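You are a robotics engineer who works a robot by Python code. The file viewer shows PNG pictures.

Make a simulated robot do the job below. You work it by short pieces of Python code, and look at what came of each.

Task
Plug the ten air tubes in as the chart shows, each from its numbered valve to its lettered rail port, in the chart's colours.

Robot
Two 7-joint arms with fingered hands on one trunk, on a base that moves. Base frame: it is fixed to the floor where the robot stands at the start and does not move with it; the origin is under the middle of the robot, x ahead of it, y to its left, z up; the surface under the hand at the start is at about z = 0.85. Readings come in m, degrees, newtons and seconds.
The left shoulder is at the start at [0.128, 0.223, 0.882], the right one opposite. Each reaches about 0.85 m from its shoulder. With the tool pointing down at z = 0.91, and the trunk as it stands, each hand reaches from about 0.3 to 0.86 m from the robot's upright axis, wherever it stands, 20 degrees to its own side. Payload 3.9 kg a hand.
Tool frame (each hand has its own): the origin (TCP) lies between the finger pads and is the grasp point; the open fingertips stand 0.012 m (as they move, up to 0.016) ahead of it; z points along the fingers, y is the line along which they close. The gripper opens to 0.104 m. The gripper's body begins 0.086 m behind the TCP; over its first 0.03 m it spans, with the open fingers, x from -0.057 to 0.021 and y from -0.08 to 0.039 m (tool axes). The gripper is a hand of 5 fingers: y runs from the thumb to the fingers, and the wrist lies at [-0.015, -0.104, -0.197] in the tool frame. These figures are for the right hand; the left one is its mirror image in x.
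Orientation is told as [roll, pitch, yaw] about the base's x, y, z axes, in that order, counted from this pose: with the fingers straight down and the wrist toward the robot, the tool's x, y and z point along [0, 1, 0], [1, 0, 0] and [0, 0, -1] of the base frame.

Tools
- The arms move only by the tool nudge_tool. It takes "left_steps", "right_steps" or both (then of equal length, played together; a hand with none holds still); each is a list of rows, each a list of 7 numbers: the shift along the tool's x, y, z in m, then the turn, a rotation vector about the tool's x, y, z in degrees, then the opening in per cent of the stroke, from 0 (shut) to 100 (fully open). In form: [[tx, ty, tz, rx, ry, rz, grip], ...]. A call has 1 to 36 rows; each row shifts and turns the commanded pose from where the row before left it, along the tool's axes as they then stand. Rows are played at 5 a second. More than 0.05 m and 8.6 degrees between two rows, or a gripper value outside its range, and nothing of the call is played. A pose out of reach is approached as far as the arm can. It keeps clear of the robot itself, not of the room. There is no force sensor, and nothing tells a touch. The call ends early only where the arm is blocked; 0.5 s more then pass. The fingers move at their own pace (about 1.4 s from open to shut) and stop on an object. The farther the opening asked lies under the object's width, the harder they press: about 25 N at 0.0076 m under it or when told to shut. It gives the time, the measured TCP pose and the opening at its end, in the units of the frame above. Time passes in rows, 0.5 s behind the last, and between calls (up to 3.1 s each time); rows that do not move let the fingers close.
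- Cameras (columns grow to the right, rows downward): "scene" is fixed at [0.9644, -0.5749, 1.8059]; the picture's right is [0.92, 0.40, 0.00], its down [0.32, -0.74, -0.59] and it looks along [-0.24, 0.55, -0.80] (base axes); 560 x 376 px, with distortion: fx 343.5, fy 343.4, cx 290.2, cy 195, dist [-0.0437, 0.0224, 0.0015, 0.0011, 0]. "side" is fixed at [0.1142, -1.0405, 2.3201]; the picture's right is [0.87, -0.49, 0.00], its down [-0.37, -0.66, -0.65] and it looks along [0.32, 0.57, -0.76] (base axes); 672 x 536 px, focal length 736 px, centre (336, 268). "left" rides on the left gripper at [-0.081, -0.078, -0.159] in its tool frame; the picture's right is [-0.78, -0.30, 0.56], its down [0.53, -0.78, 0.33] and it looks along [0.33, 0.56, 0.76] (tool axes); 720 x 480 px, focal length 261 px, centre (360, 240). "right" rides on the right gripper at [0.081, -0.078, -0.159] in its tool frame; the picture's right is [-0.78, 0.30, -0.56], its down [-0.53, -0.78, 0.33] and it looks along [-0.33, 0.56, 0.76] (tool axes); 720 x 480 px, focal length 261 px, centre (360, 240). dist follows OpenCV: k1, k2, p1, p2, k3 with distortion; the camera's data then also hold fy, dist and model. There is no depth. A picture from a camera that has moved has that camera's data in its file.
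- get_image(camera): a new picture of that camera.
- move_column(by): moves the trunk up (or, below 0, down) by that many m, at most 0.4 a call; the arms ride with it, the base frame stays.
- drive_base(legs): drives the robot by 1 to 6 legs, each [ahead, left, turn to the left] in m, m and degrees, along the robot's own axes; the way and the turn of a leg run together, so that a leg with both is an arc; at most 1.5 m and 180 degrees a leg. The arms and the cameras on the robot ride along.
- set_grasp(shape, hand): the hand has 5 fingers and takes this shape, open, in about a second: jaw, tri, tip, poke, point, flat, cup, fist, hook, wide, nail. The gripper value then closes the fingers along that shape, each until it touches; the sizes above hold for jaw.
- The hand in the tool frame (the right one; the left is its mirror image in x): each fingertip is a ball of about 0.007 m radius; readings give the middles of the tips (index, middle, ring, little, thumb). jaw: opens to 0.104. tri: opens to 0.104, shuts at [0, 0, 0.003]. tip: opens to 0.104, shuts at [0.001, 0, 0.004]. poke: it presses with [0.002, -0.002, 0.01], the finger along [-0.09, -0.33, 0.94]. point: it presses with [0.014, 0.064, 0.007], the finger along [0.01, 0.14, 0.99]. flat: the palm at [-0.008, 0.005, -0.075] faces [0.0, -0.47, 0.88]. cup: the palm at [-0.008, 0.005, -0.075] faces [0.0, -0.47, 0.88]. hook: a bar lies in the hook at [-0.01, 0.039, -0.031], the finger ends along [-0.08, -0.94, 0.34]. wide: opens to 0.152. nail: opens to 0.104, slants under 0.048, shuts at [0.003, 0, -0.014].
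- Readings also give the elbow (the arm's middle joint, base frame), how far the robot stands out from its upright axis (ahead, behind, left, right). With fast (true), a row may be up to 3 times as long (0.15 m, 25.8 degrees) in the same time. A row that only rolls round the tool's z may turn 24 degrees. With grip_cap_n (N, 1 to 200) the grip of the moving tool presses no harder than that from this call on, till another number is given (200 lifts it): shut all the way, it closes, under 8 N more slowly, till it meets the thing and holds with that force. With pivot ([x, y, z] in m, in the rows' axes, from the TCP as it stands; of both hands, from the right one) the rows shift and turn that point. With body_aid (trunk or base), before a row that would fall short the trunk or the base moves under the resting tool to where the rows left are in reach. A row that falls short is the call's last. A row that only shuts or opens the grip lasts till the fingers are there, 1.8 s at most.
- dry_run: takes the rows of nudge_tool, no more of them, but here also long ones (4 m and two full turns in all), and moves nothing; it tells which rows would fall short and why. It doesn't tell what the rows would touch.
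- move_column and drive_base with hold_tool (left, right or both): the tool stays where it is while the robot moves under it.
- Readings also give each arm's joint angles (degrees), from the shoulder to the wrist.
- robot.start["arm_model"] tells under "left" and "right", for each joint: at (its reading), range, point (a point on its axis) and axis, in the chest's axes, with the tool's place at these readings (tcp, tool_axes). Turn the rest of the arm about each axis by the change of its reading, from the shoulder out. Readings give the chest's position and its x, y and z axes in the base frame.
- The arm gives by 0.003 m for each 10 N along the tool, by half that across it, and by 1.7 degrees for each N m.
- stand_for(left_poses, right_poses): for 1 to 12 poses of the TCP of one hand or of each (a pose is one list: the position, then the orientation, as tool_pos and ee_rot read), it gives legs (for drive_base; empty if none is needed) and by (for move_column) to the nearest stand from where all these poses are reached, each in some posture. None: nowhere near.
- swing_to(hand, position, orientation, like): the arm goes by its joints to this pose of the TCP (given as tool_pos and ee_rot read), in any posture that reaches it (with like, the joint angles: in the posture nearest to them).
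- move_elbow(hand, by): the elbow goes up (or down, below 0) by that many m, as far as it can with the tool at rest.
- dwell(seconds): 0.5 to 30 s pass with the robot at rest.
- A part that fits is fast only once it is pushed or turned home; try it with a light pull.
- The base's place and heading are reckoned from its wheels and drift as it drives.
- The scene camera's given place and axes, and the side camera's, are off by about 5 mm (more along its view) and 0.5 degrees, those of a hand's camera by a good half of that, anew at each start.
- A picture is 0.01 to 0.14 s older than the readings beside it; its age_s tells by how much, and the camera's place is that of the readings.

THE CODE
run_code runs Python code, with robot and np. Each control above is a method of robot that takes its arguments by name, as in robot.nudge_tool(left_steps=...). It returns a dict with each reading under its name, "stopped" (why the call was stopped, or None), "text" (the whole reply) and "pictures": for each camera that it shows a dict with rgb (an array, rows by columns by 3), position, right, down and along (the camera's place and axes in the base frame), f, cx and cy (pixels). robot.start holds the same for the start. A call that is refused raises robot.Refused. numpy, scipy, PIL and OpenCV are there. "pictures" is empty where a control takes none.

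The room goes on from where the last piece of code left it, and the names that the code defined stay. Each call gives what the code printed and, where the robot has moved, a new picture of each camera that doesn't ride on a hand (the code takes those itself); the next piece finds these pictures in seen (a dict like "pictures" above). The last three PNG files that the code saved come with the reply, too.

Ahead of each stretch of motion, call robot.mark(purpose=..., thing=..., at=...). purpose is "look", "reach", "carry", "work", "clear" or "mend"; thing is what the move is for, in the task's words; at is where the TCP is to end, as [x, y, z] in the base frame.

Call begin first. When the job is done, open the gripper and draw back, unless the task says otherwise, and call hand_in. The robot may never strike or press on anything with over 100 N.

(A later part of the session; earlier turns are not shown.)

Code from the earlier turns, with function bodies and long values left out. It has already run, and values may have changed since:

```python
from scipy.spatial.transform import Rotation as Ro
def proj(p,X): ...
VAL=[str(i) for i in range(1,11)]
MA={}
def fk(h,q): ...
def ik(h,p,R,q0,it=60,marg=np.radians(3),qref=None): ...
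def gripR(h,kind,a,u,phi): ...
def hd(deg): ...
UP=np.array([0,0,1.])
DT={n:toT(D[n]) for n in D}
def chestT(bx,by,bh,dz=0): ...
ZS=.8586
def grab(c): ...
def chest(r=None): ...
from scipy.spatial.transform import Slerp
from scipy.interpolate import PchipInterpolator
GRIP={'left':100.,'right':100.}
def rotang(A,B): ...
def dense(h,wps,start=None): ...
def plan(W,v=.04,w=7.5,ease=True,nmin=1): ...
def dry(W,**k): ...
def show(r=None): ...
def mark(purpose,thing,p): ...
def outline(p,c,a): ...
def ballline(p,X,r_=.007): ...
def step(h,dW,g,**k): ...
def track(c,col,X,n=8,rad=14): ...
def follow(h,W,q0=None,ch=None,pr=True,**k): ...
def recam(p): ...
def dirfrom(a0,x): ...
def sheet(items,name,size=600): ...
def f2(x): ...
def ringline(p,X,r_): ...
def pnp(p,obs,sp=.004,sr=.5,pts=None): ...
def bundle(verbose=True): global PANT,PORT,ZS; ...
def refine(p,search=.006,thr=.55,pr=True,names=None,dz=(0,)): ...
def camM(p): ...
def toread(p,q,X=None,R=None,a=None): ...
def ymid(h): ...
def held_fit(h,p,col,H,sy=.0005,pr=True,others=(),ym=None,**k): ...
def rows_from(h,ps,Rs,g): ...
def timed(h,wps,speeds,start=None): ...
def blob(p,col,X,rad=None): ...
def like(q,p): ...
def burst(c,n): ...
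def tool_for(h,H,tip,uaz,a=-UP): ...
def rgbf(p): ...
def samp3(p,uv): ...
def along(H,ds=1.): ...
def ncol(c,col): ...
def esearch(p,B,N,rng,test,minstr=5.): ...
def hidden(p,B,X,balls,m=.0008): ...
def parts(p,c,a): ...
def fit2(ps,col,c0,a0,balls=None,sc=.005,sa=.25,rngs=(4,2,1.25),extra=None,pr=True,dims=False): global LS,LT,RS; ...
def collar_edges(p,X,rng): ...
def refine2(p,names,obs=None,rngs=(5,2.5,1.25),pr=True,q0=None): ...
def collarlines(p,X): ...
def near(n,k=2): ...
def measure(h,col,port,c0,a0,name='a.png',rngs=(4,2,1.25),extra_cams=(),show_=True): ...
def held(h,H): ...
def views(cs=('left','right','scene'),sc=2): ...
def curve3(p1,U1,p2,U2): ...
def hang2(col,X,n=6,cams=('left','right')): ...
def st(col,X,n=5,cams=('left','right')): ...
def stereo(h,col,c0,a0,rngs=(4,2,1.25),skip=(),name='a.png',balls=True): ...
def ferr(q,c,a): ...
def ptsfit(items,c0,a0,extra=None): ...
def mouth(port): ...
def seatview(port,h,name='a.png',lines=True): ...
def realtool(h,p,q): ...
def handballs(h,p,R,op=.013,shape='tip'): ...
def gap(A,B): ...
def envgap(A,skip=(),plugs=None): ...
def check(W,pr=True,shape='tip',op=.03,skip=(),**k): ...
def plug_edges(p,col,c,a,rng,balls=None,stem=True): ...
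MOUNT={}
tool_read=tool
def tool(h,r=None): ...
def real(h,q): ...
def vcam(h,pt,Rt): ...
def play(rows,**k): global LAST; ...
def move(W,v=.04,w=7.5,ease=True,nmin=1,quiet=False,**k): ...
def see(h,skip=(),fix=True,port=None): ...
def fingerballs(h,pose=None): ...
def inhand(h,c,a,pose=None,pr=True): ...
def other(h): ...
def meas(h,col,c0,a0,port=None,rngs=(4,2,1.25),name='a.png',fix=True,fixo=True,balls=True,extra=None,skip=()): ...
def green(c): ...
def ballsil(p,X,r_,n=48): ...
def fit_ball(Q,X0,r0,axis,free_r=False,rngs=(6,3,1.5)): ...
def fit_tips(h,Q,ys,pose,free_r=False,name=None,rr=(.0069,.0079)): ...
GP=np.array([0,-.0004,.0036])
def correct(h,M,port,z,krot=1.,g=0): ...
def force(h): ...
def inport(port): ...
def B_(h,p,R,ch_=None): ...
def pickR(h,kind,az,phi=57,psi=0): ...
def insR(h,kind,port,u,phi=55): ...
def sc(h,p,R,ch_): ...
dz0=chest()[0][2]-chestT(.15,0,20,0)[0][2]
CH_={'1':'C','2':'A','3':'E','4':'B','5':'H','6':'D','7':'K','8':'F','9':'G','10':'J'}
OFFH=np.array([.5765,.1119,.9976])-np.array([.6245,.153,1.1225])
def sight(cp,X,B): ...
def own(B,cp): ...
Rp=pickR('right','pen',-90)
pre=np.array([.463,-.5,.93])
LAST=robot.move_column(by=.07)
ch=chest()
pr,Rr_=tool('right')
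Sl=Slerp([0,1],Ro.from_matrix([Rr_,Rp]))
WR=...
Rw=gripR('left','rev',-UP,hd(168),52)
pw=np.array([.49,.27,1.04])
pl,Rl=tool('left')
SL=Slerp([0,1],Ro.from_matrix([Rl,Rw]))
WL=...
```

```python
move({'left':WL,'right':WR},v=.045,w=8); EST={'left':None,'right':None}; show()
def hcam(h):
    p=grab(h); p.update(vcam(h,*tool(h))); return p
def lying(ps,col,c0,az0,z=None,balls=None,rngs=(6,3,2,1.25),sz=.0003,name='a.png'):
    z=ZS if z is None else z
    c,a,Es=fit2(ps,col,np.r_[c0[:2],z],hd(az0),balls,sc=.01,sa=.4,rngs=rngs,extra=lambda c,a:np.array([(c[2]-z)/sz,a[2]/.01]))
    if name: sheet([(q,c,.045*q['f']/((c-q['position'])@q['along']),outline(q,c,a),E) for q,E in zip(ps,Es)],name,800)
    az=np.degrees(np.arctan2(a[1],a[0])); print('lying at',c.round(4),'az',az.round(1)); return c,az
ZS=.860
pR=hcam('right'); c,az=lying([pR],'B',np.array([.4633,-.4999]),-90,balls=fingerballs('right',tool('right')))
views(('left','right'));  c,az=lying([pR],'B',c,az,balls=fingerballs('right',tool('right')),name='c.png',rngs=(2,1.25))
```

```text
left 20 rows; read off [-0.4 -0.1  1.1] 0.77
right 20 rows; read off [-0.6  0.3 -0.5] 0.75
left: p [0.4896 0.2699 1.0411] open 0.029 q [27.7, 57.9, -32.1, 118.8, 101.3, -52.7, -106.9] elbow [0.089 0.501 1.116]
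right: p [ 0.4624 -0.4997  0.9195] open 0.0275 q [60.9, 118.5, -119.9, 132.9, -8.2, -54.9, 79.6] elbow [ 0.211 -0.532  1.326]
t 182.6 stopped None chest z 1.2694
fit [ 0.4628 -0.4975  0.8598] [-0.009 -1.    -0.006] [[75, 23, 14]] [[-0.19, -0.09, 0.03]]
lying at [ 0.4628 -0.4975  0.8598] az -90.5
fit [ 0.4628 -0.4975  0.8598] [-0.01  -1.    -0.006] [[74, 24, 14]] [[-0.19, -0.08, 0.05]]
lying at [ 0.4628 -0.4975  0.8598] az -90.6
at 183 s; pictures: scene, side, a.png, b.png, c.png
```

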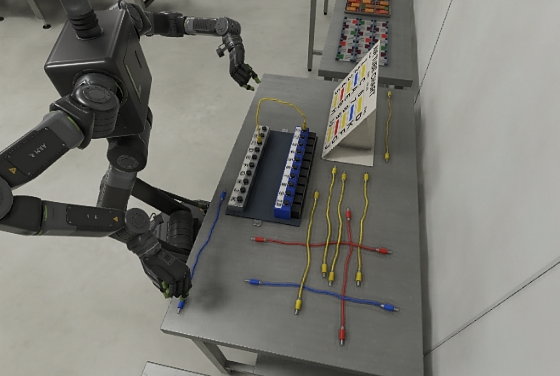

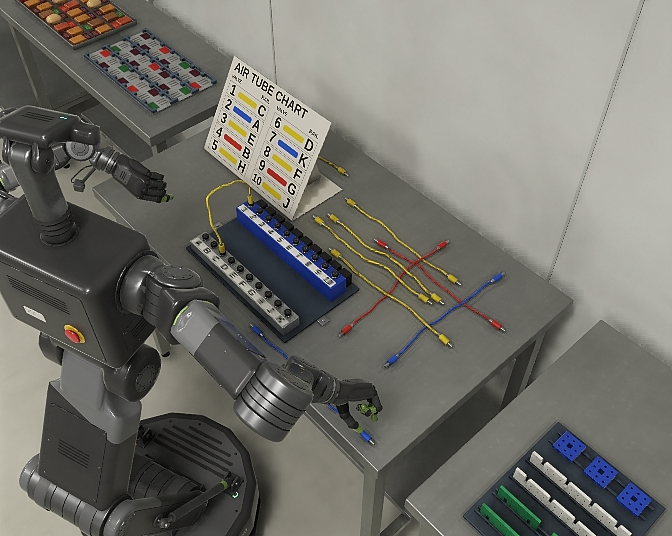

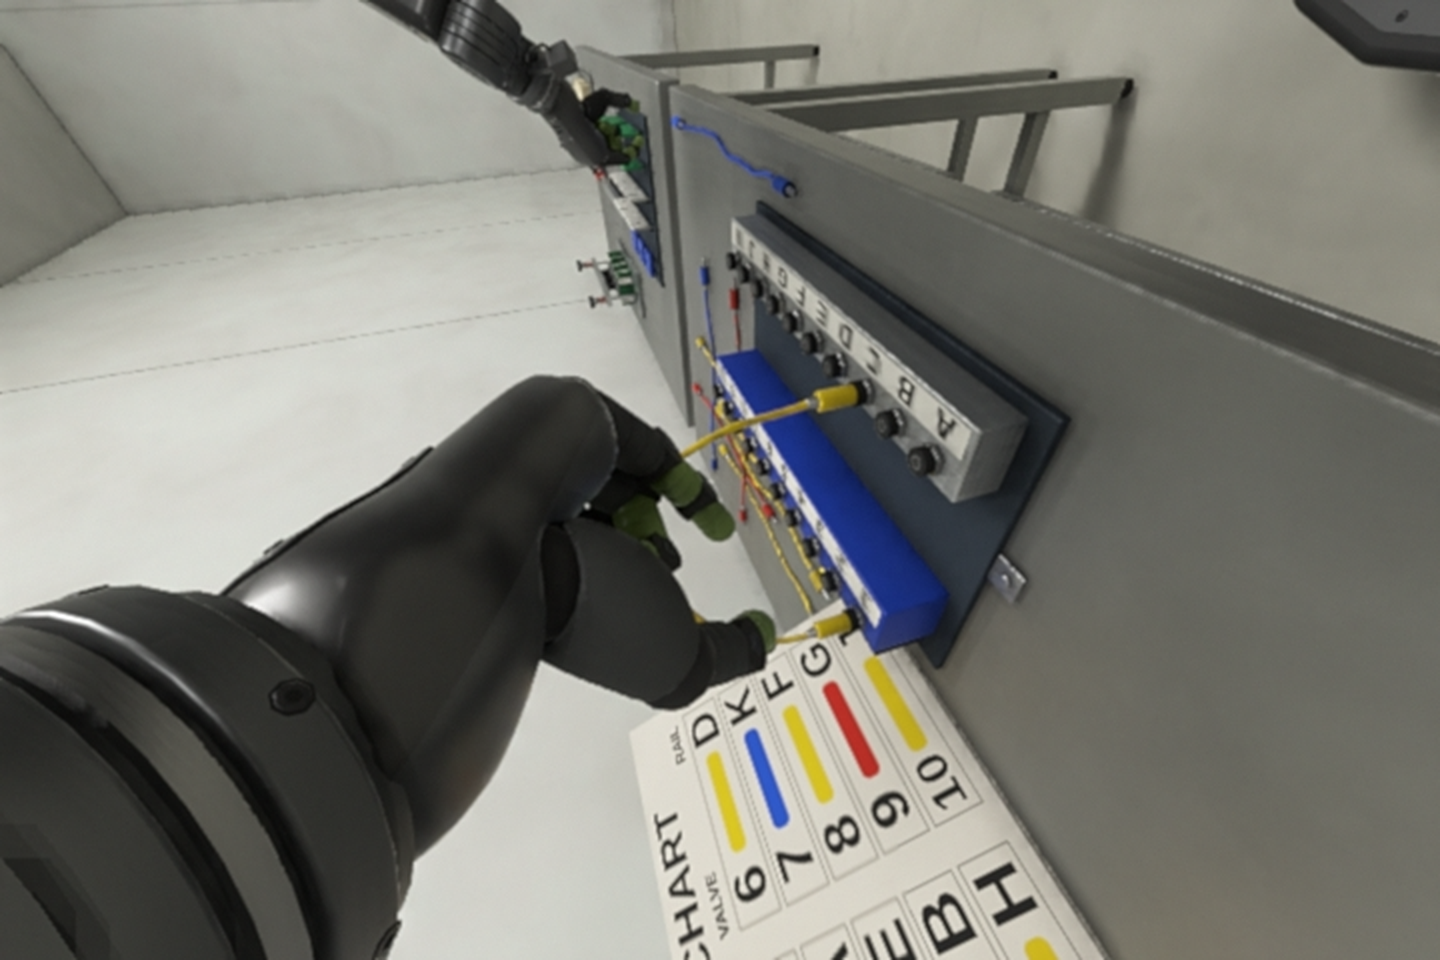

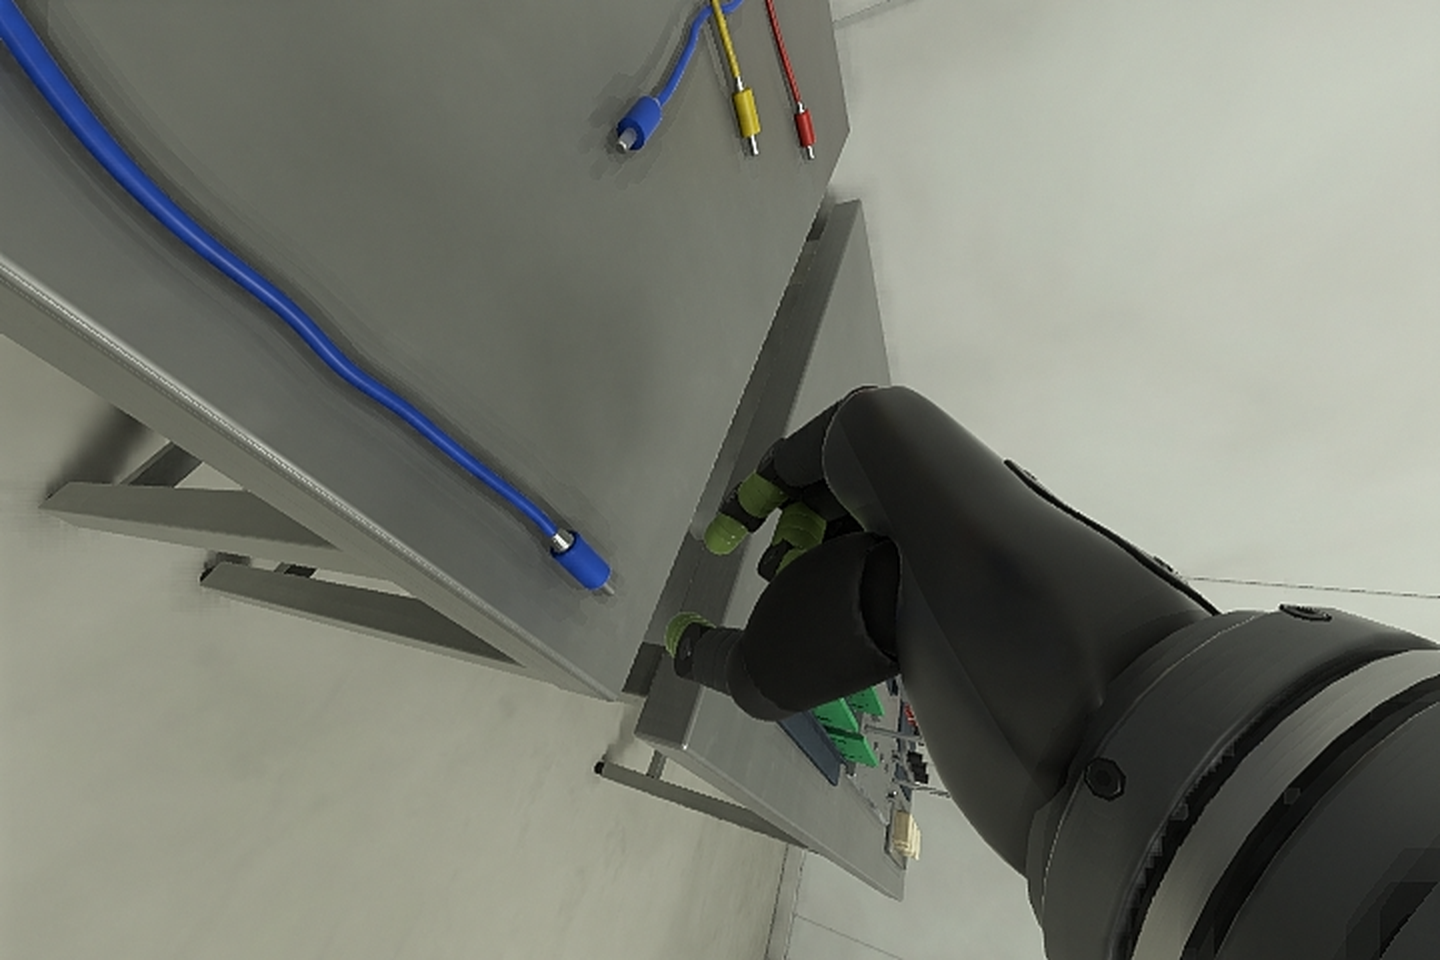

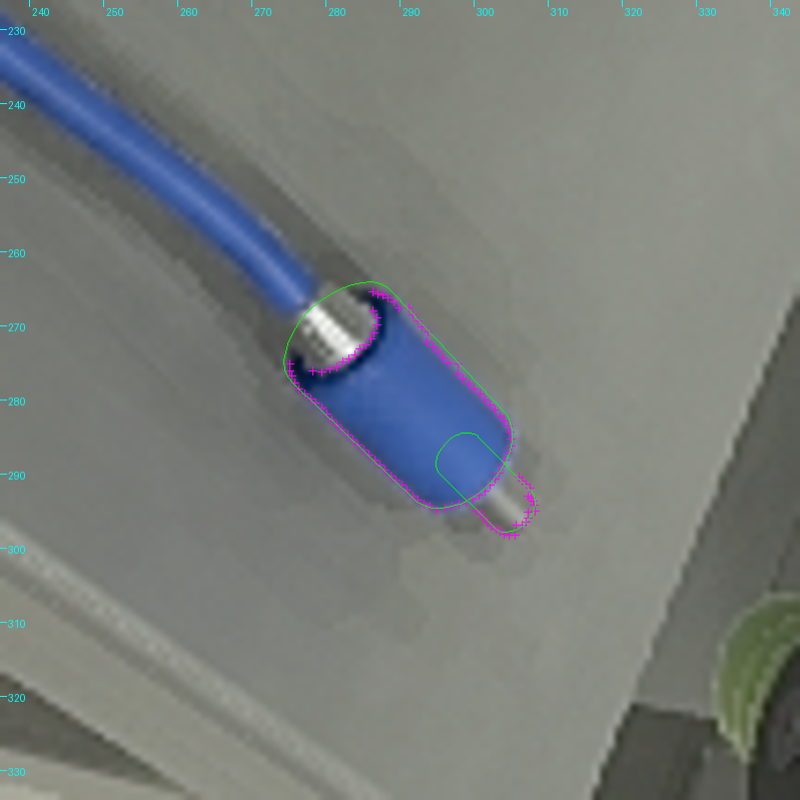

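```python
Rp=pickR('right','pen',az,57); a0=hd(az); YO=np.array([0,.001,0])
pg=c-a0*.002-Rp@(GP+YO)
mark('reach','blue tube',pg)
ps,Rs,g=timed('right',[(pg+UP*.0025,Rp,25)],[.6,1,1,.6,.2])
play({'right':rows_from('right',ps,Rs,25)})
def relz(h,col,c,az):
    """height of the hand over the lying plug, from its own camera, with the plug's place on the table taken as known"""
    p=hcam(h); c2,a2,Es=fit2([p],col,c,hd(az),fingerballs(h,tool(h)),sc=.01,rngs=(4,2,1.25),extra=lambda cc,aa:np.r_[(cc-c)[:2]/.0003,(aa-hd(az))/.01],pr=False)
    return p,c2,a2,Es
p1_,c2,a2,Es=relz('right','B',c,az); print((c2-c)*1e3,tool_read('right')[0]-tool('right')[0])
play({'right':[step('right',[0,0,-.0035],25)]})
p2_,c3,a3,Es=relz('right','B',c,az); print((c3-c)*1e3,tool_read('right')[0]-tool('right')[0],LAST['right_fingertips'])
T_=np.array(LAST['right_fingertips'])[[0,4]]@tool('right')[1].T+tool('right')[0]
sheet([(p1_,c,45,outline(p1_,c2,a2),None),(p2_,c,45,outline(p2_,c3,a3)+[ballline(p2_,x,r_) for x,r_ in zip(T_,(.0072,.008))],Es[0])],'a.png',800)
```

```text
[-0.8228 -0.4709  0.4939] [ 0.0004  0.0005 -0.0013]
[-0.6561 -0.4328 -0.9851] [ 0.001   0.0013 -0.0005] [[-0.0001, 0.0201, 0.0044], [-0.0076, -0.0037, -0.0466], [-0.0246, -0.0071, -0.0551], [-0.0368, -0.0081, -0.0617], [0.0001, -0.0206, 0.0029]]
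at 184 s; pictures: scene, side, a.png
```

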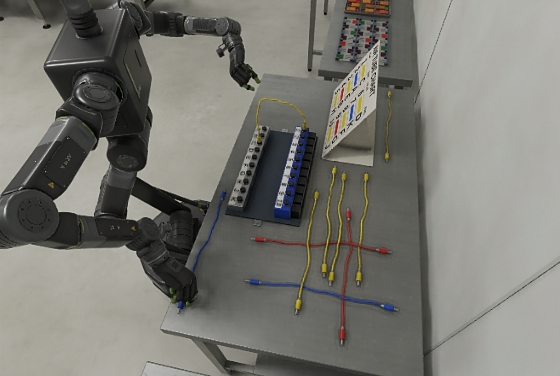

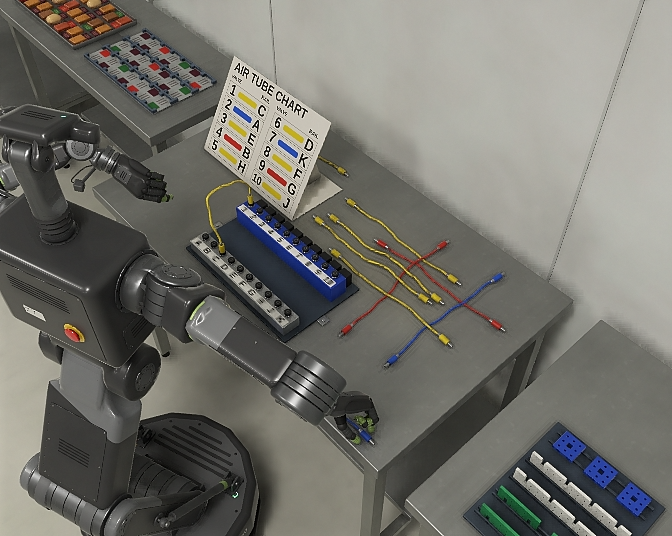

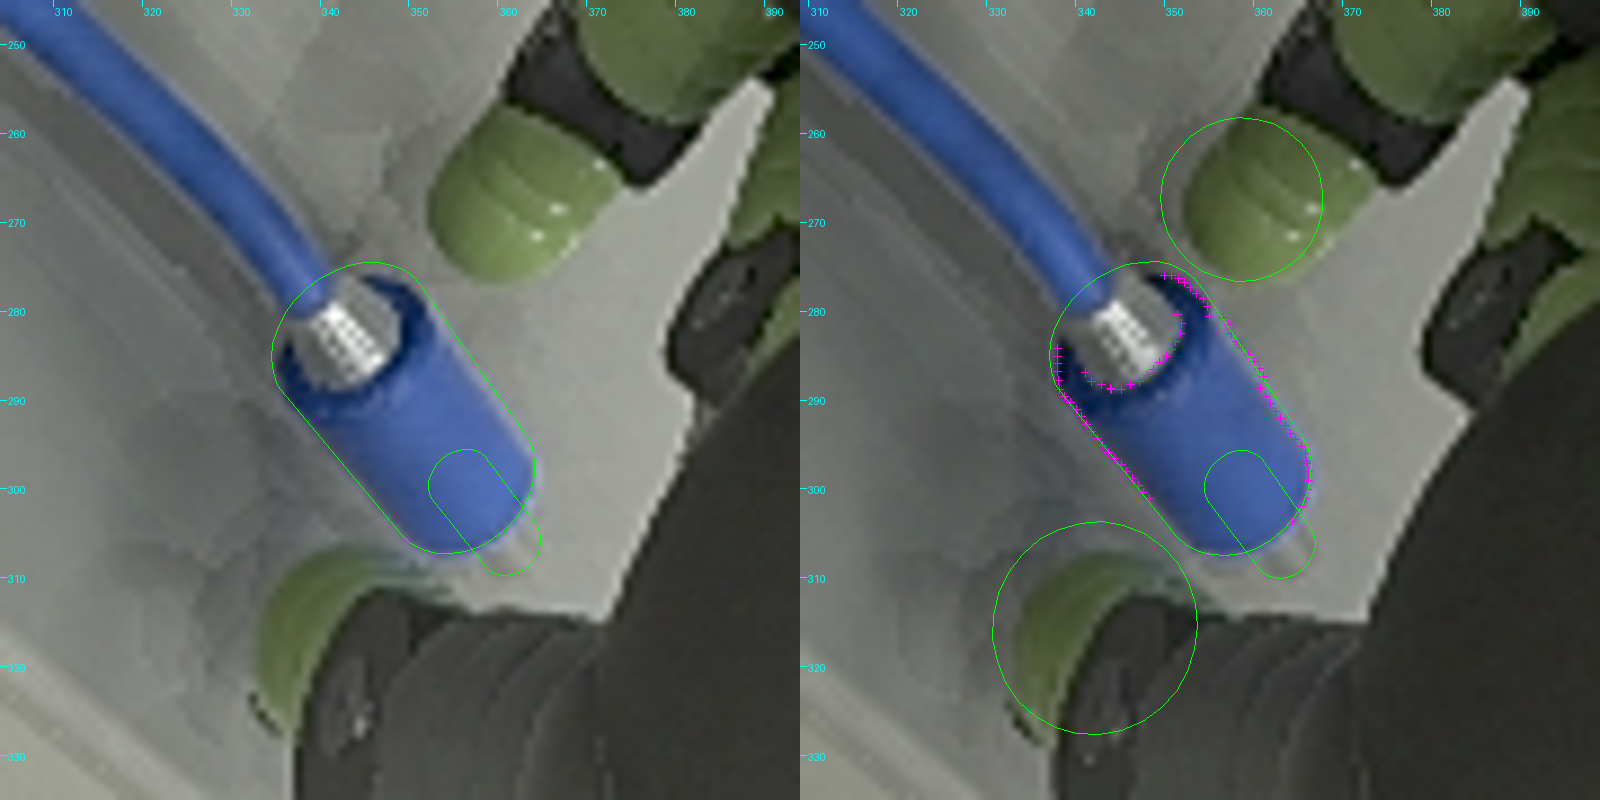

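```python
MOUNT['right'][0]=MOUNT['right'][0]+[.0021,.0003,.0007]
play({'right':[step('right',[0,0,.0007],20),[0,0,0,0,0,0,0]]},grip_cap_n=9); print(LAST['right_opening'],LAST['right_fingertips'])
def ownfit(h,col,H,ym=.0015,sy=.0004,name='a.png',rngs=(4,2,1.25)):
    pose=tool(h); p=hcam(h); pt_,Rt_=pose; y=Rt_[:,1]
    c,a,Es=fit2([p],col,pt_+Rt_@H[0],Rt_@H[1],fingerballs(h,pose),rngs=rngs,extra=lambda c,a:np.array([((c-pt_)@y-ym)/sy,(a@y)/.03]),pr=False)
    H=inhand(h,c,a,pose); T_=np.array(LAST[h+'_fingertips'])[[0,4]]@Rt_.T+pt_
    if name: sheet([(p,c,40,outline(p,c,a)+[ballline(p,x,r_) for x,r_ in zip(T_,(.0072,.008))],Es[0])],name,800)
    return H
H0=(GP+[0,.0015,0]+Rp.T@a0*.002,Rp.T@a0)
H1=ownfit('right','B',H0,name='b.png')
mark('carry','blue tube to valve 2',PORT['2']+UP*.035)
play({'right':[step('right',[0,0,.006],0),step('right',[0,.001,.012],0)]}); print(LAST['right_opening'],LAST['right_fingertips'])
HR=ownfit('right','B',H1)
```

```text
0.0136 [[0.001, 0.0109, 0.0031], [-0.0095, -0.0029, -0.0563], [-0.0254, -0.0068, -0.063], [-0.0362, -0.0085, -0.0693], [-0.0006, -0.0117, 0.0028]]
right in hand: c [-2.7  1.4 11.2] a [-0.859  0.     0.513] phi 59.2 | outward 5.1 along 6.2
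0.0135 [[0.001, 0.0109, 0.0031], [-0.0091, -0.002, -0.0572], [-0.025, -0.0034, -0.0657], [-0.0369, -0.0057, -0.0694], [-0.0006, -0.0117, 0.0028]]
right in hand: c [-2.9  1.5 13.1] a [-0.84  -0.016  0.543] phi 57.1 | outward 6.4 along 7.6
at 187 s; pictures: scene, side, b.png, a.png
```

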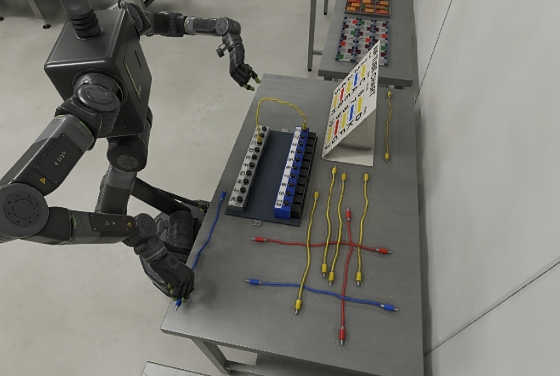

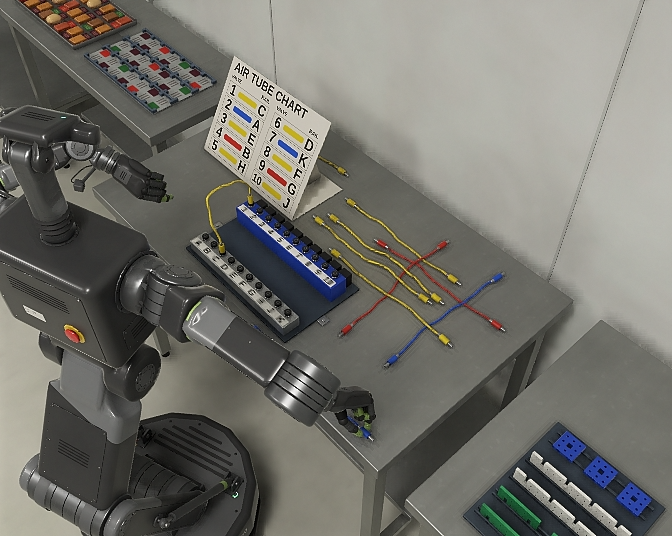

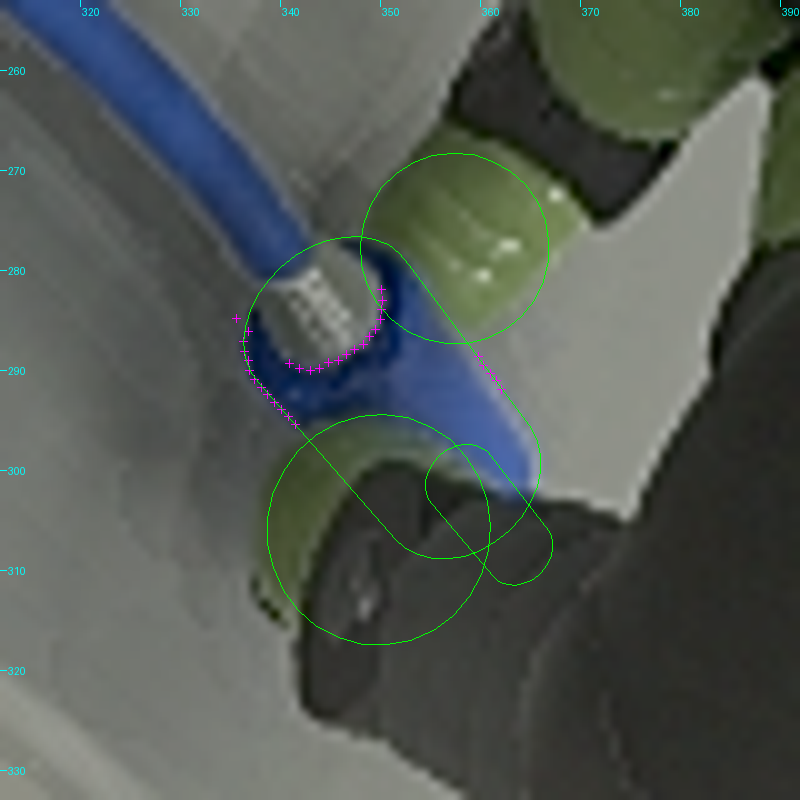

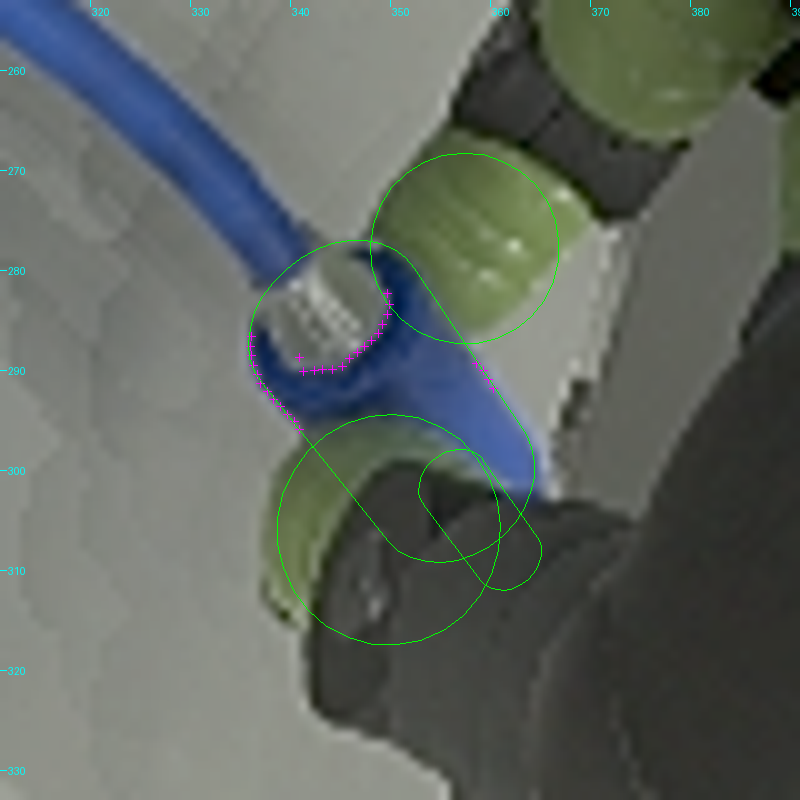

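```python
mark('mend','blue tube',pg)
play({'right':[step('right',[0,-.001,-.012],0),step('right',[0,0,-.006],0),[0,0,0,0,0,0,22]]})
def seen_plug(h,col,c,az):
    p=hcam(h); c2,a2,Es=fit2([p],col,c,hd(az),fingerballs(h,tool(h)),sc=.01,rngs=(5,2,1.25),extra=lambda cc,aa:np.r_[(cc[2]-c[2])/.0003,aa[2]/.01],pr=False)
    return p,c2,a2
pA,cA,aA=seen_plug('right','B',c,az); print(cA,aA,proj(pA,cA),tool('right')[0],tool_read('right')[0])
az=np.degrees(np.arctan2(aA[1],aA[0]))
play({'right':[step('right',[0,0,-.004],22),[0,0,0,0,0,0,22]]})
pB,cB,aB,Es=relz('right','B',cA,az); print('shortfall',(cA-cB)*1e3,proj(pB,cB),tool('right')[0],tool_read('right')[0],LAST['right_fingertips'])
sheet([(pA,cA,45,outline(pA,cA,aA),None),(pB,cA,45,outline(pB,cB,aB),None)],'a.png',800)
```

```text
[ 0.4586 -0.4941  0.8598] [-0.0846 -0.9964  0.0002] [[351.8535 294.718 ]] [ 0.4622 -0.4935  0.8625] [ 0.4613 -0.4931  0.8626]
shortfall [0.1212 0.0798 3.165 ] [[352.8468 295.0434]] [ 0.4622 -0.4935  0.8585] [ 0.4617 -0.4927  0.8628] [[-0.0001, 0.0169, 0.0029], [-0.0091, -0.002, -0.0572], [-0.025, -0.0034, -0.0657], [-0.0369, -0.0057, -0.0694], [-0.0003, -0.0161, 0.0014]]
at 190 s; pictures: scene, side, a.png
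```

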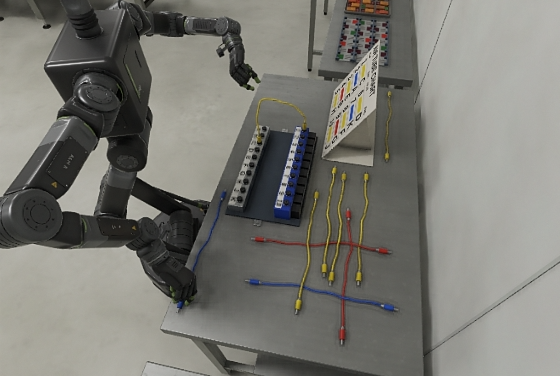

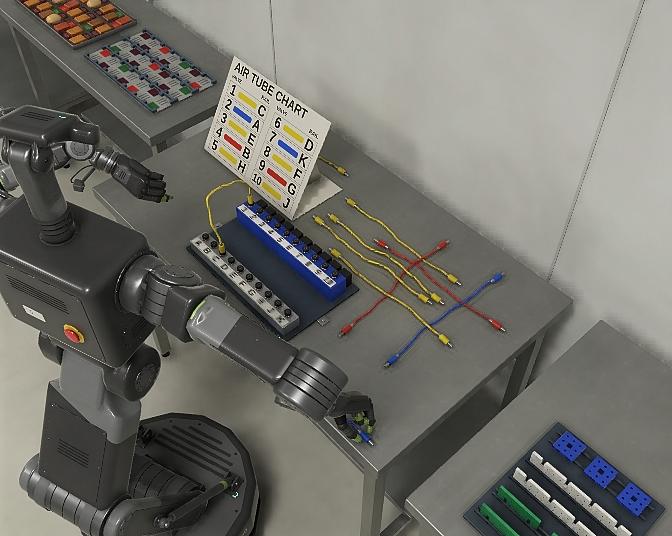

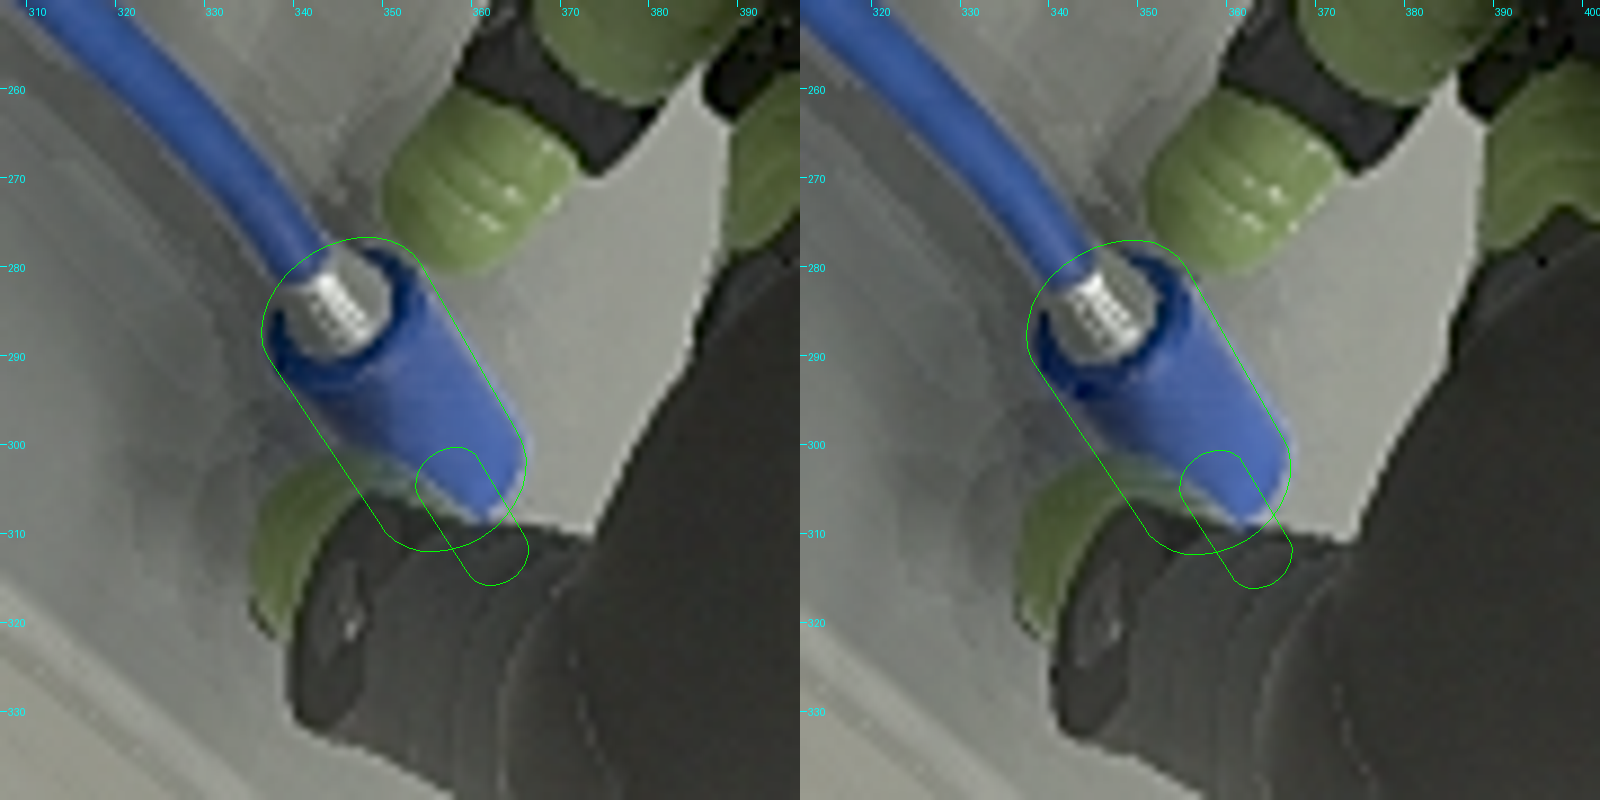

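```python
RV=gripR('right','pen',-UP,hd(-80),56)
def sl(Ra,Rb,t): return Slerp([0,1],Ro.from_matrix([Ra,Rb]))(t).as_matrix()
pr,Rr_=tool('right'); p0=pr+UP*.0025
WR=[(p0+[.003,0,.03],Rr_,0),([.53,-.485,1.0],sl(Rr_,RV,.15),0),([.63,-.40,1.15],sl(Rr_,RV,.6),0),([.67,-.24,1.26],sl(Rr_,RV,.95),0),([.665,-.07,1.285],RV,0)]
follow('right',WR,v=.04,w=7); dry({'right':WR},v=.04,w=7)
RH=gripR('left','rev',-UP,hd(165),45); ch=chest()
for P_ in([.56,.01,1.125],[.65,-.02,1.125],[.62,.02,1.195],[.585,.08,1.12],[.565,.19,1.11]): print(P_,B_('left',P_,RH))
print('gap at the catch',gap(handballs('left',np.array([.66,-.03,1.125]),RH,.06),handballs('right',np.array([.665,-.07,1.285]),RV)))
for n in 'AEHK':
    print(n,[(u,sc('right',*insR('right','pen',n,u),ch),envgap(handballs('right',*insR('right','pen',n,u)),plugs={'C',n},skip=(n,)).round(3).item()) for u in(-100,-120,-135,-150)],B_('right',*insR('right','rev',n,190,52)))
```

```text
[ 0.464 -0.494  0.88 ] [  55.  107. -122.  128.  -13.  -61.   91.] 0.0 [ 0.27 -0.53  1.31]
[ 0.473 -0.493  0.916] [  55.  115. -114.  131.   -6.  -53.   84.] 0.0001 [ 0.23 -0.53  1.33]
[ 0.493 -0.491  0.95 ] [  53.  120. -103.  132.    7.  -46.   75.] 0.0001 [ 0.21 -0.53  1.36]
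[ 0.517 -0.487  0.982] [ 48. 123. -91. 130.  22. -39.  68.] 0.0001 [ 0.21 -0.52  1.38]
[ 0.537 -0.483  1.011] [ 42. 126. -81. 127.  38. -31.  60.] 0.0001 [ 0.22 -0.51  1.4 ]
[ 0.556 -0.475  1.039] [ 31. 129. -70. 123.  58. -20.  51.] 0.0 [ 0.23 -0.49  1.44]
[ 0.575 -0.463  1.065] [ -4. 143. -61. 118.  82.  12.  48.] 0.0001 [ 0.33 -0.4   1.52]
[ 0.593 -0.448  1.089] [ -8. 146. -59. 114.  58.  21.  78.] 0.0002 [ 0.34 -0.38  1.53]
[ 0.609 -0.43   1.113] [ -5. 145. -56. 109.  40.  26.  99.] 0.0 [ 0.33 -0.39  1.53]
[ 0.623 -0.411  1.137] [ -7. 146. -55. 105.  41.  35. 105.] 0.0 [ 0.34 -0.38  1.53]
[ 0.634 -0.391  1.16 ] [ -7. 146. -53. 102.  40.  42. 112.] 0.0002 [ 0.34 -0.38  1.53]
[ 0.645 -0.365  1.185] [ -6. 146. -50. 100.  39.  46. 119.] 0.0 [ 0.33 -0.38  1.53]
[ 0.655 -0.335  1.21 ] [ -6. 146. -46.  99.  40.  50. 124.] 0.0001 [ 0.34 -0.38  1.53]
[ 0.664 -0.301  1.233] [ -6. 146. -42.  99.  41.  51. 129.] 0.0 [ 0.33 -0.38  1.53]
[ 0.669 -0.266  1.251] [ -6. 146. -38. 100.  44.  52. 132.] 0.0 [ 0.34 -0.38  1.53]
[ 0.67  -0.231  1.262] [ -6. 145. -34. 102.  48.  50. 133.] 0.0 [ 0.34 -0.38  1.53]
[ 0.67  -0.195  1.271] [ -6. 146. -29. 105.  49.  46. 135.] 0.0 [ 0.33 -0.38  1.53]
[ 0.669 -0.158  1.278] [ -6. 146. -23. 108.  49.  40. 138.] 0.0 [ 0.34 -0.38  1.53]
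[ 0.668 -0.119  1.283] [ -7. 146. -17. 110.  52.  35. 138.] 0.0001 [ 0.34 -0.37  1.53]
[ 0.666 -0.086  1.285] [ -8. 146. -11. 112.  54.  30. 138.] 0.0 [ 0.35 -0.37  1.53]
[ 0.665 -0.07   1.285] [ -9. 146.  -9. 113.  56.  27. 138.] 0.0 [ 0.35 -0.37  1.53]
21 rows; every row is in reach
right fingertips at the last pose, as now bent (base frame): [[0.679, 0.088, 1.283], [0.683, 0.029, 1.31], [0.687, 0.014, 1.301], [0.689, 0.003, 1.294], [0.649, 0.074, 1.283]]
[0.56, 0.01, 1.125] (1.0, [75, 21, -72, 112, 75, -51, -52], 0.156)
[0.65, -0.02, 1.125] (1.0, [80, 10, -77, 88, 86, -46, -66], 0.137)
[0.62, 0.02, 1.195] (1.0, [84, 16, -69, 96, 89, -55, -63], 0.151)
[0.585, 0.08, 1.12] (1.0, [77, 30, -74, 107, 90, -47, -68], 0.176)
[0.565, 0.19, 1.11] (1.0, [70, 45, -67, 108, 104, -52, -88], 0.205)
gap at the catch 0.05368873659683097
A [(-100, ' 1.0', -0.005), (-120, ' 0.8', -0.008), (-135, ' 0.6', 0.007), (-150, '-0.1', 0.007)] (1.0, [59, 20, -100, 110, -5, -60, 17], 0.133)
E [(-100, ' 0.9', 0.004), (-120, ' 0.7', 0.003), (-135, ' 0.5', 0.007), (-150, ' 0.2', 0.007)] (0.75, [14, 43, -56, 129, -2, -48, -21], 0.078)
H [(-100, ' 0.7', 0.004), (-120, ' 0.5', 0.003), (-135, ' 0.2', 0.007), (-150, ' 0.3', 0.007)] (0.47, [-15, 58, -28, 135, 8, -30, -30], 0.092)
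K [(-100, ' 0.8', 0.007), (-120, ' 0.5', 0.007), (-135, ' 0.4', 0.007), (-150, ' 0.2', 0.007)] (0.54, [-40, 75, -10, 133, -21, -15, 7], 0.133)
at 190 s; pictures: scene, side
```

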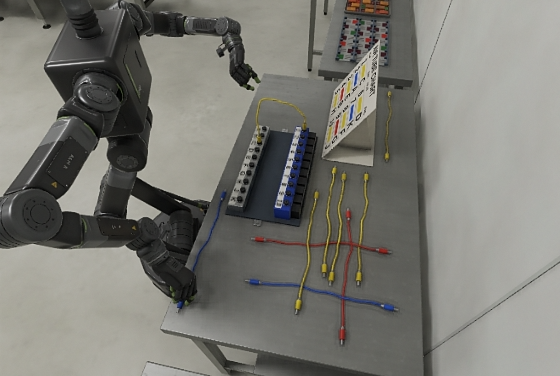

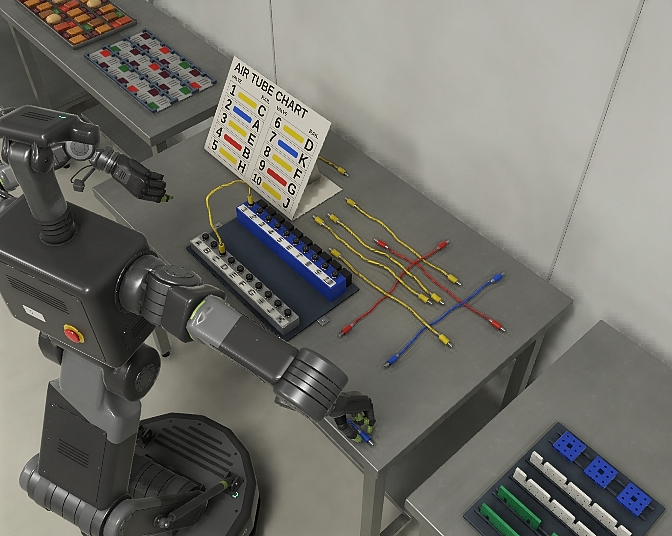

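```python
def foll(h,W,every=3,q0=None,**k):
    qs=np.degrees(follow(h,W,q0=q0,pr=False,**k)); rows,traj=plan({h:W},**k); m=MA[h]; ch_=chest()
    mg=np.minimum(qs-np.degrees(m['lo']),np.degrees(m['hi'])-qs).min(); jump=np.abs(np.diff(np.r_[[np.degrees(q0) if q0 is not None else LAST[h+'_joint angles']],qs],axis=0)).max()
    err=max(np.linalg.norm(ch_[0]+ch_[1]@fk(h,np.radians(q))[0]-p) for q,p in zip(qs,traj[h][0]))
    print(h,len(qs),'rows; margin',mg.round(),'jump',jump.round(),'min|q6|',np.abs(qs[:,5]).min().round(),'err',err.round(4),'end',qs[-1].round().astype(int).tolist(),'elbow',(ch_[0]+ch_[1]@fk(h,np.radians(qs[-1]))[2][3]).round(2))
    if every: print(qs[::every].round().astype(int))
    return np.radians(qs[-1])
for W_ in(
 [(p0+[.003,0,.03],Rr_,0),([.56,-.48,.97],Rr_,0),([.68,-.38,1.06],sl(Rr_,RV,.15),0),([.71,-.22,1.2],sl(Rr_,RV,.6),0),([.665,-.07,1.285],RV,0)],
 [(p0+[.003,0,.03],Rr_,0),([.56,-.48,.97],Rr_,0),([.68,-.38,1.06],Ro.from_euler('z',25,degrees=True).as_matrix()@sl(Rr_,RV,.15),0),([.71,-.22,1.2],Ro.from_euler('z',25,degrees=True).as_matrix()@sl(Rr_,RV,.6),0),([.665,-.07,1.285],gripR('right','pen',-UP,hd(-65),56),0)],
 [(p0+[.003,0,.03],Rr_,0),([.56,-.48,.97],Rr_,0),([.66,-.36,1.08],Rr_,0),([.69,-.18,1.2],sl(Rr_,RV,.4),0),([.665,-.07,1.285],RV,0)]):
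    foll('right',W_,v=.04,w=7)
print(B_('right',[.665,-.07,1.285],RV),B_('right',*insR('right','pen','2',-80)))
```

```text
right 21 rows; margin 13.0 jump 10.0 min|q6| 50.0 err 0.0001 end [77, 77, -53, 113, 99, -50, 66] elbow [ 0.42 -0.48  1.26]
[[  55  108 -122  128  -13  -61   91]
 [  57  111  -98  129   14  -59   67]
 [  61  102  -79  121   40  -64   49]
 [  69   92  -68  114   58  -72   41]
 [  77   85  -61  107   77  -75   40]
 [  80   79  -56  104   90  -71   47]
 [  78   77  -54  109   98  -57   60]]
right 21 rows; margin 13.0 jump 11.0 min|q6| 48.0 err 0.0001 end [71, 70, -46, 101, 115, -59, 42] elbow [ 0.45 -0.46  1.24]
[[  55  108 -122  128  -13  -61   91]
 [  57  111  -98  129   14  -59   67]
 [  57  107  -78  120   44  -49   36]
 [  61   98  -63  111   75  -54    9]
 [  70   84  -53   98   94  -72    7]
 [  75   73  -49   90  105  -78   17]
 [  73   70  -46   96  113  -67   34]]
right 24 rows; margin 13.0 jump 10.0 min|q6| 53.0 err 0.0001 end [67, 74, -41, 113, 96, -53, 67] elbow [ 0.43 -0.47  1.24]
[[  55  108 -122  128  -13  -61   91]
 [  57  111  -99  129   13  -59   68]
 [  61  102  -81  127   33  -72   52]
 [  70   86  -69  124   43  -92   46]
 [  79   74  -60  117   60  -97   49]
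 [  82   68  -54  111   72  -93   55]
 [  79   67  -48  109   82  -81   61]
 [  72   71  -43  111   91  -63   66]]
(1.0, [46, 50, -3, 113, 80, -81, 66], 0.215) (1.0, [42, 32, -60, 87, 38, -26, 83], 0.155)
at 190 s; pictures: none, as the robot has not moved
```

```python
def prof(n,up=3,down=6):
    s=np.ones(n); s[:up]=(np.arange(up)+.7)/(up+.2); s[n-down:]=np.minimum(s[n-down:],(np.arange(down)[::-1]+.5)/(down-.3)); return s
def path(h,wps,v=.045,w=8,up=2,down=3,n=None,start=None):
    Pp,Rr,Gg=dense(h,wps,start); s=np.r_[0,np.cumsum([max(np.linalg.norm(Pp[k+1]-Pp[k])/v,rotang(Rr[k],Rr[k+1])/w,1e-3) for k in range(len(wps))])]
    m=n or max(up+down,int(np.ceil(s[-1]+(up+down)/2)))
    while True:
        sp=prof(m,min(up,m//2),min(down,m-m//2)); ss=np.minimum(np.cumsum(sp)/sp.sum()*s[-1],s[-1])
        ps=PchipInterpolator(s,Pp)(ss) if len(wps)>1 else Pp[0]+np.outer(ss/s[-1],Pp[1]-Pp[0]); Rs=Slerp(s,Ro.from_matrix(Rr))(ss).as_matrix()
        dp=np.linalg.norm(np.diff(np.r_[Pp[:1],ps],axis=0),axis=1).max(); dr=max(rotang(a,b) for a,b in zip([Rr[0],*Rs[:-1]],Rs))
        if dp<.0495 and dr<8.55: return ps,Rs,np.interp(ss,s,Gg)
        m+=1
def pad(T,n,before=0):
    ps,Rs,g=T[:3]; k=n-len(ps)-before; i=[0]*0
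    return ps,Rs,g,before,k
def rows_of(h,T,n=None,before=0):
    r=rows_from(h,*T); r=[[0,0,0,0,0,0,float(GRIP[h])]]*before+r
    return r+[[0,0,0,0,0,0,r[-1][6]]]*((n or len(r))-len(r))
def traj_of(h,rows):
    p,R=tool(h); ps=[];Rs=[]
    for w in rows: p=p+R@w[:3]; R=R@Ro.from_rotvec(np.radians(w[3:6])).as_matrix(); ps.append(p); Rs.append(R)
    return np.array(ps),np.array(Rs)
def vet(rows,skip=(),dryrun=True):
    n=len(next(iter(rows.values()))); Tj={h:traj_of(h,rows[h]) for h in rows}; ch_=chest(); G=[]
    for i in range(n):
        B={h:handballs(h,*((Tj[h][0][i],Tj[h][1][i]) if h in Tj else tool(h)),max(.013,(rows[h][i][6] if h in rows else GRIP[h])*.00104)) for h in('left','right')}
        G.append([gap(B['left'],B['right'])]+[envgap(B[h],skip) for h in rows])
    G=np.array(G); print(n,'rows; hands gap',G[:,0].min().round(3),'at',G[:,0].argmin(),'env',{h:(G[:,k+1].min().round(3).item(),int(G[:,k+1].argmin())) for k,h in enumerate(rows)})
    for h in rows:
        q=np.radians(LAST[h+'_joint angles']); qs=[q]; er=0
        for p,R in zip(*Tj[h]): q,e=ik(h,ch_[1].T@(p-ch_[0]),ch_[1].T@R,q,marg=np.radians(1)); qs.append(q); er=max(er,e)
        qs=np.degrees(qs); m=MA[h]; mg=np.minimum(qs-np.degrees(m['lo']),np.degrees(m['hi'])-qs)
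        print(' ',h,'margin',mg.min().round(),'joint',int(mg.min(0).argmin())+1,'jump',np.abs(np.diff(qs,axis=0)).max().round(),'min|q6|',np.abs(qs[:,5]).min().round(),'err',round(er,4),'end',qs[-1].round().astype(int).tolist())
    if dryrun:
        t=robot.dry_run(**{h+'_steps':rows[h][:36] for h in rows})['text']; print(' ',[l for l in t.split('\n') if 'fingertips' not in l])
def both(Tl,Tr,lb=0,rb=0):
    n=max(len(T[0])+b for T,b in((Tl,lb),(Tr,rb)) if T is not None); out={}
    if Tl is not None: out['left']=rows_of('left',Tl,n,lb)
    if Tr is not None: out['right']=rows_of('right',Tr,n,rb)
    return out
mark('reach','blue tube',pg)
play({'right':[step('right',[-.001,0,.0028],15),[0,0,0,0,0,0,0]]},grip_cap_n=12); print(LAST['right_opening'])
H1=ownfit('right','B',H1,name='b.png')
pr,Rr_=tool('right')
TR=path('right',[(pr+[.003,0,.03],Rr_,0),([.54,-.53,.98],Rr_,0),([.68,-.45,1.08],sl(Rr_,RV,.15),0),([.715,-.26,1.21],sl(Rr_,RV,.6),0),([.665,-.07,1.285],RV,0)],v=.042,w=7,up=3,down=6)
TL=path('left',[([.50,.17,1.115],sl(tool('left')[1],RH,.6),40),([.57,0.,1.125],RH,60)],v=.025,up=3,down=3)
rows=both(TL,TR,lb=6); vet(rows)
```

```text
0.0178
right in hand: c [-3.   1.6 10.5] a [-0.824 -0.015  0.566] phi 55.5 | outward 4.0 along 6.3
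24 rows; hands gap 0.122 at 23 env {'left': (0.141, 0), 'right': (0.007, 0)}
  left margin 19.0 joint 4 jump 6.0 min|q6| 53.0 err 0.0001 end [61, 13, -57, 109, 68, -66, -59]
  right margin 13.0 joint 4 jump 12.0 min|q6| 46.0 err 0.0001 end [60, 72, -32, 113, 94, -57, 67]
  ['every row is in reach']
at 191 s; pictures: scene, side, b.png
```

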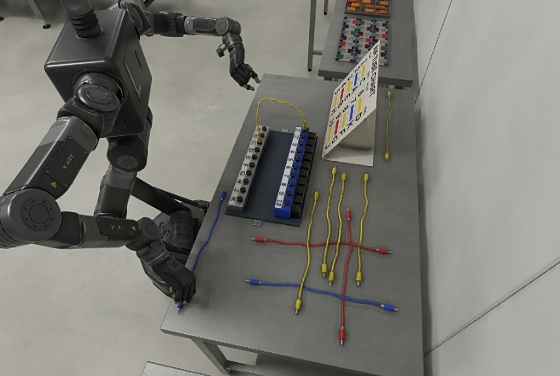

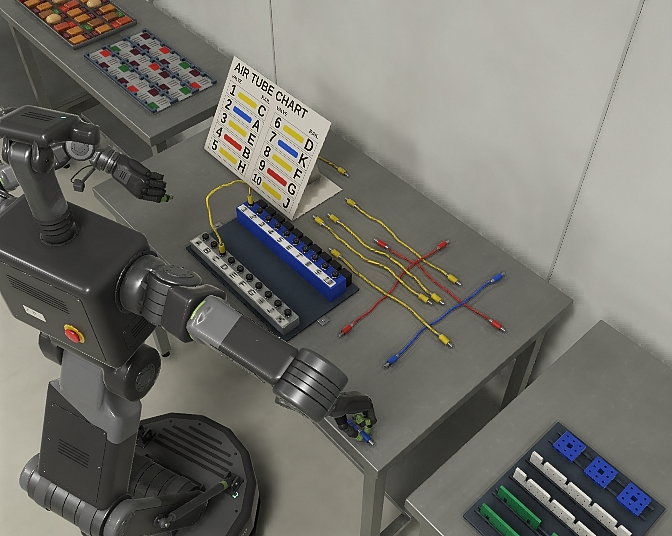

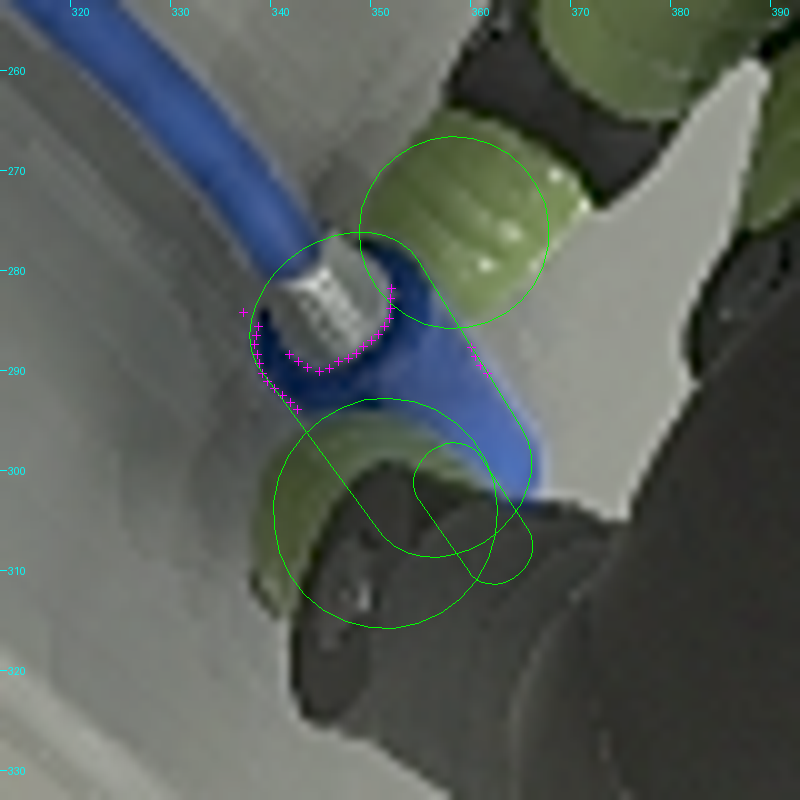

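```python
mark('carry','blue tube',[.665,-.07,1.285])
play({'right':[step('right',[0,0,.003],0),step('right',[0,0,.009],0)]}); print(LAST['right_opening'],LAST['right_fingertips'])
HR=ownfit('right','B',H1,name='b.png')
if .008<LAST['right_opening']<.0155:
    pr,Rr_=tool('right')
    TR=path('right',[(pr+[.005,-.003,.025],Rr_,0),([.54,-.53,.98],Rr_,0),([.68,-.45,1.08],sl(Rr_,RV,.15),0),([.715,-.26,1.21],sl(Rr_,RV,.6),0),([.665,-.07,1.285],RV,0)],v=.042,w=7,up=3,down=6)
    play(both(TL,TR,lb=6)); EST={'left':None,'right':None}; show()
    pL,pR=views(('left','right'))
```

```text
0.0153 [[0.0007, 0.0119, 0.0029], [-0.0084, -0.003, -0.0589], [-0.0253, -0.0048, -0.0653], [-0.0362, -0.0063, -0.0701], [0.0004, -0.0111, 0.0019]]
right in hand: c [-3.6  1.5 12.5] a [-0.842 -0.017  0.539] phi 57.4 | outward 5.6 along 7.8
left: p [ 0.5683 -0.      1.126 ] open 0.0635 q [61.0, 13.1, -56.8, 110.6, 67.9, -66.1, -58.0] elbow [0.336 0.362 1.123]
right: p [ 0.6613 -0.0693  1.2834] open 0.0 q [59.5, 72.2, -31.0, 115.0, 92.8, -57.2, 69.0] elbow [ 0.434 -0.466  1.228]
t 197.6 stopped None chest z 1.2673
at 198 s; pictures: scene, side, a.png, b.png
```

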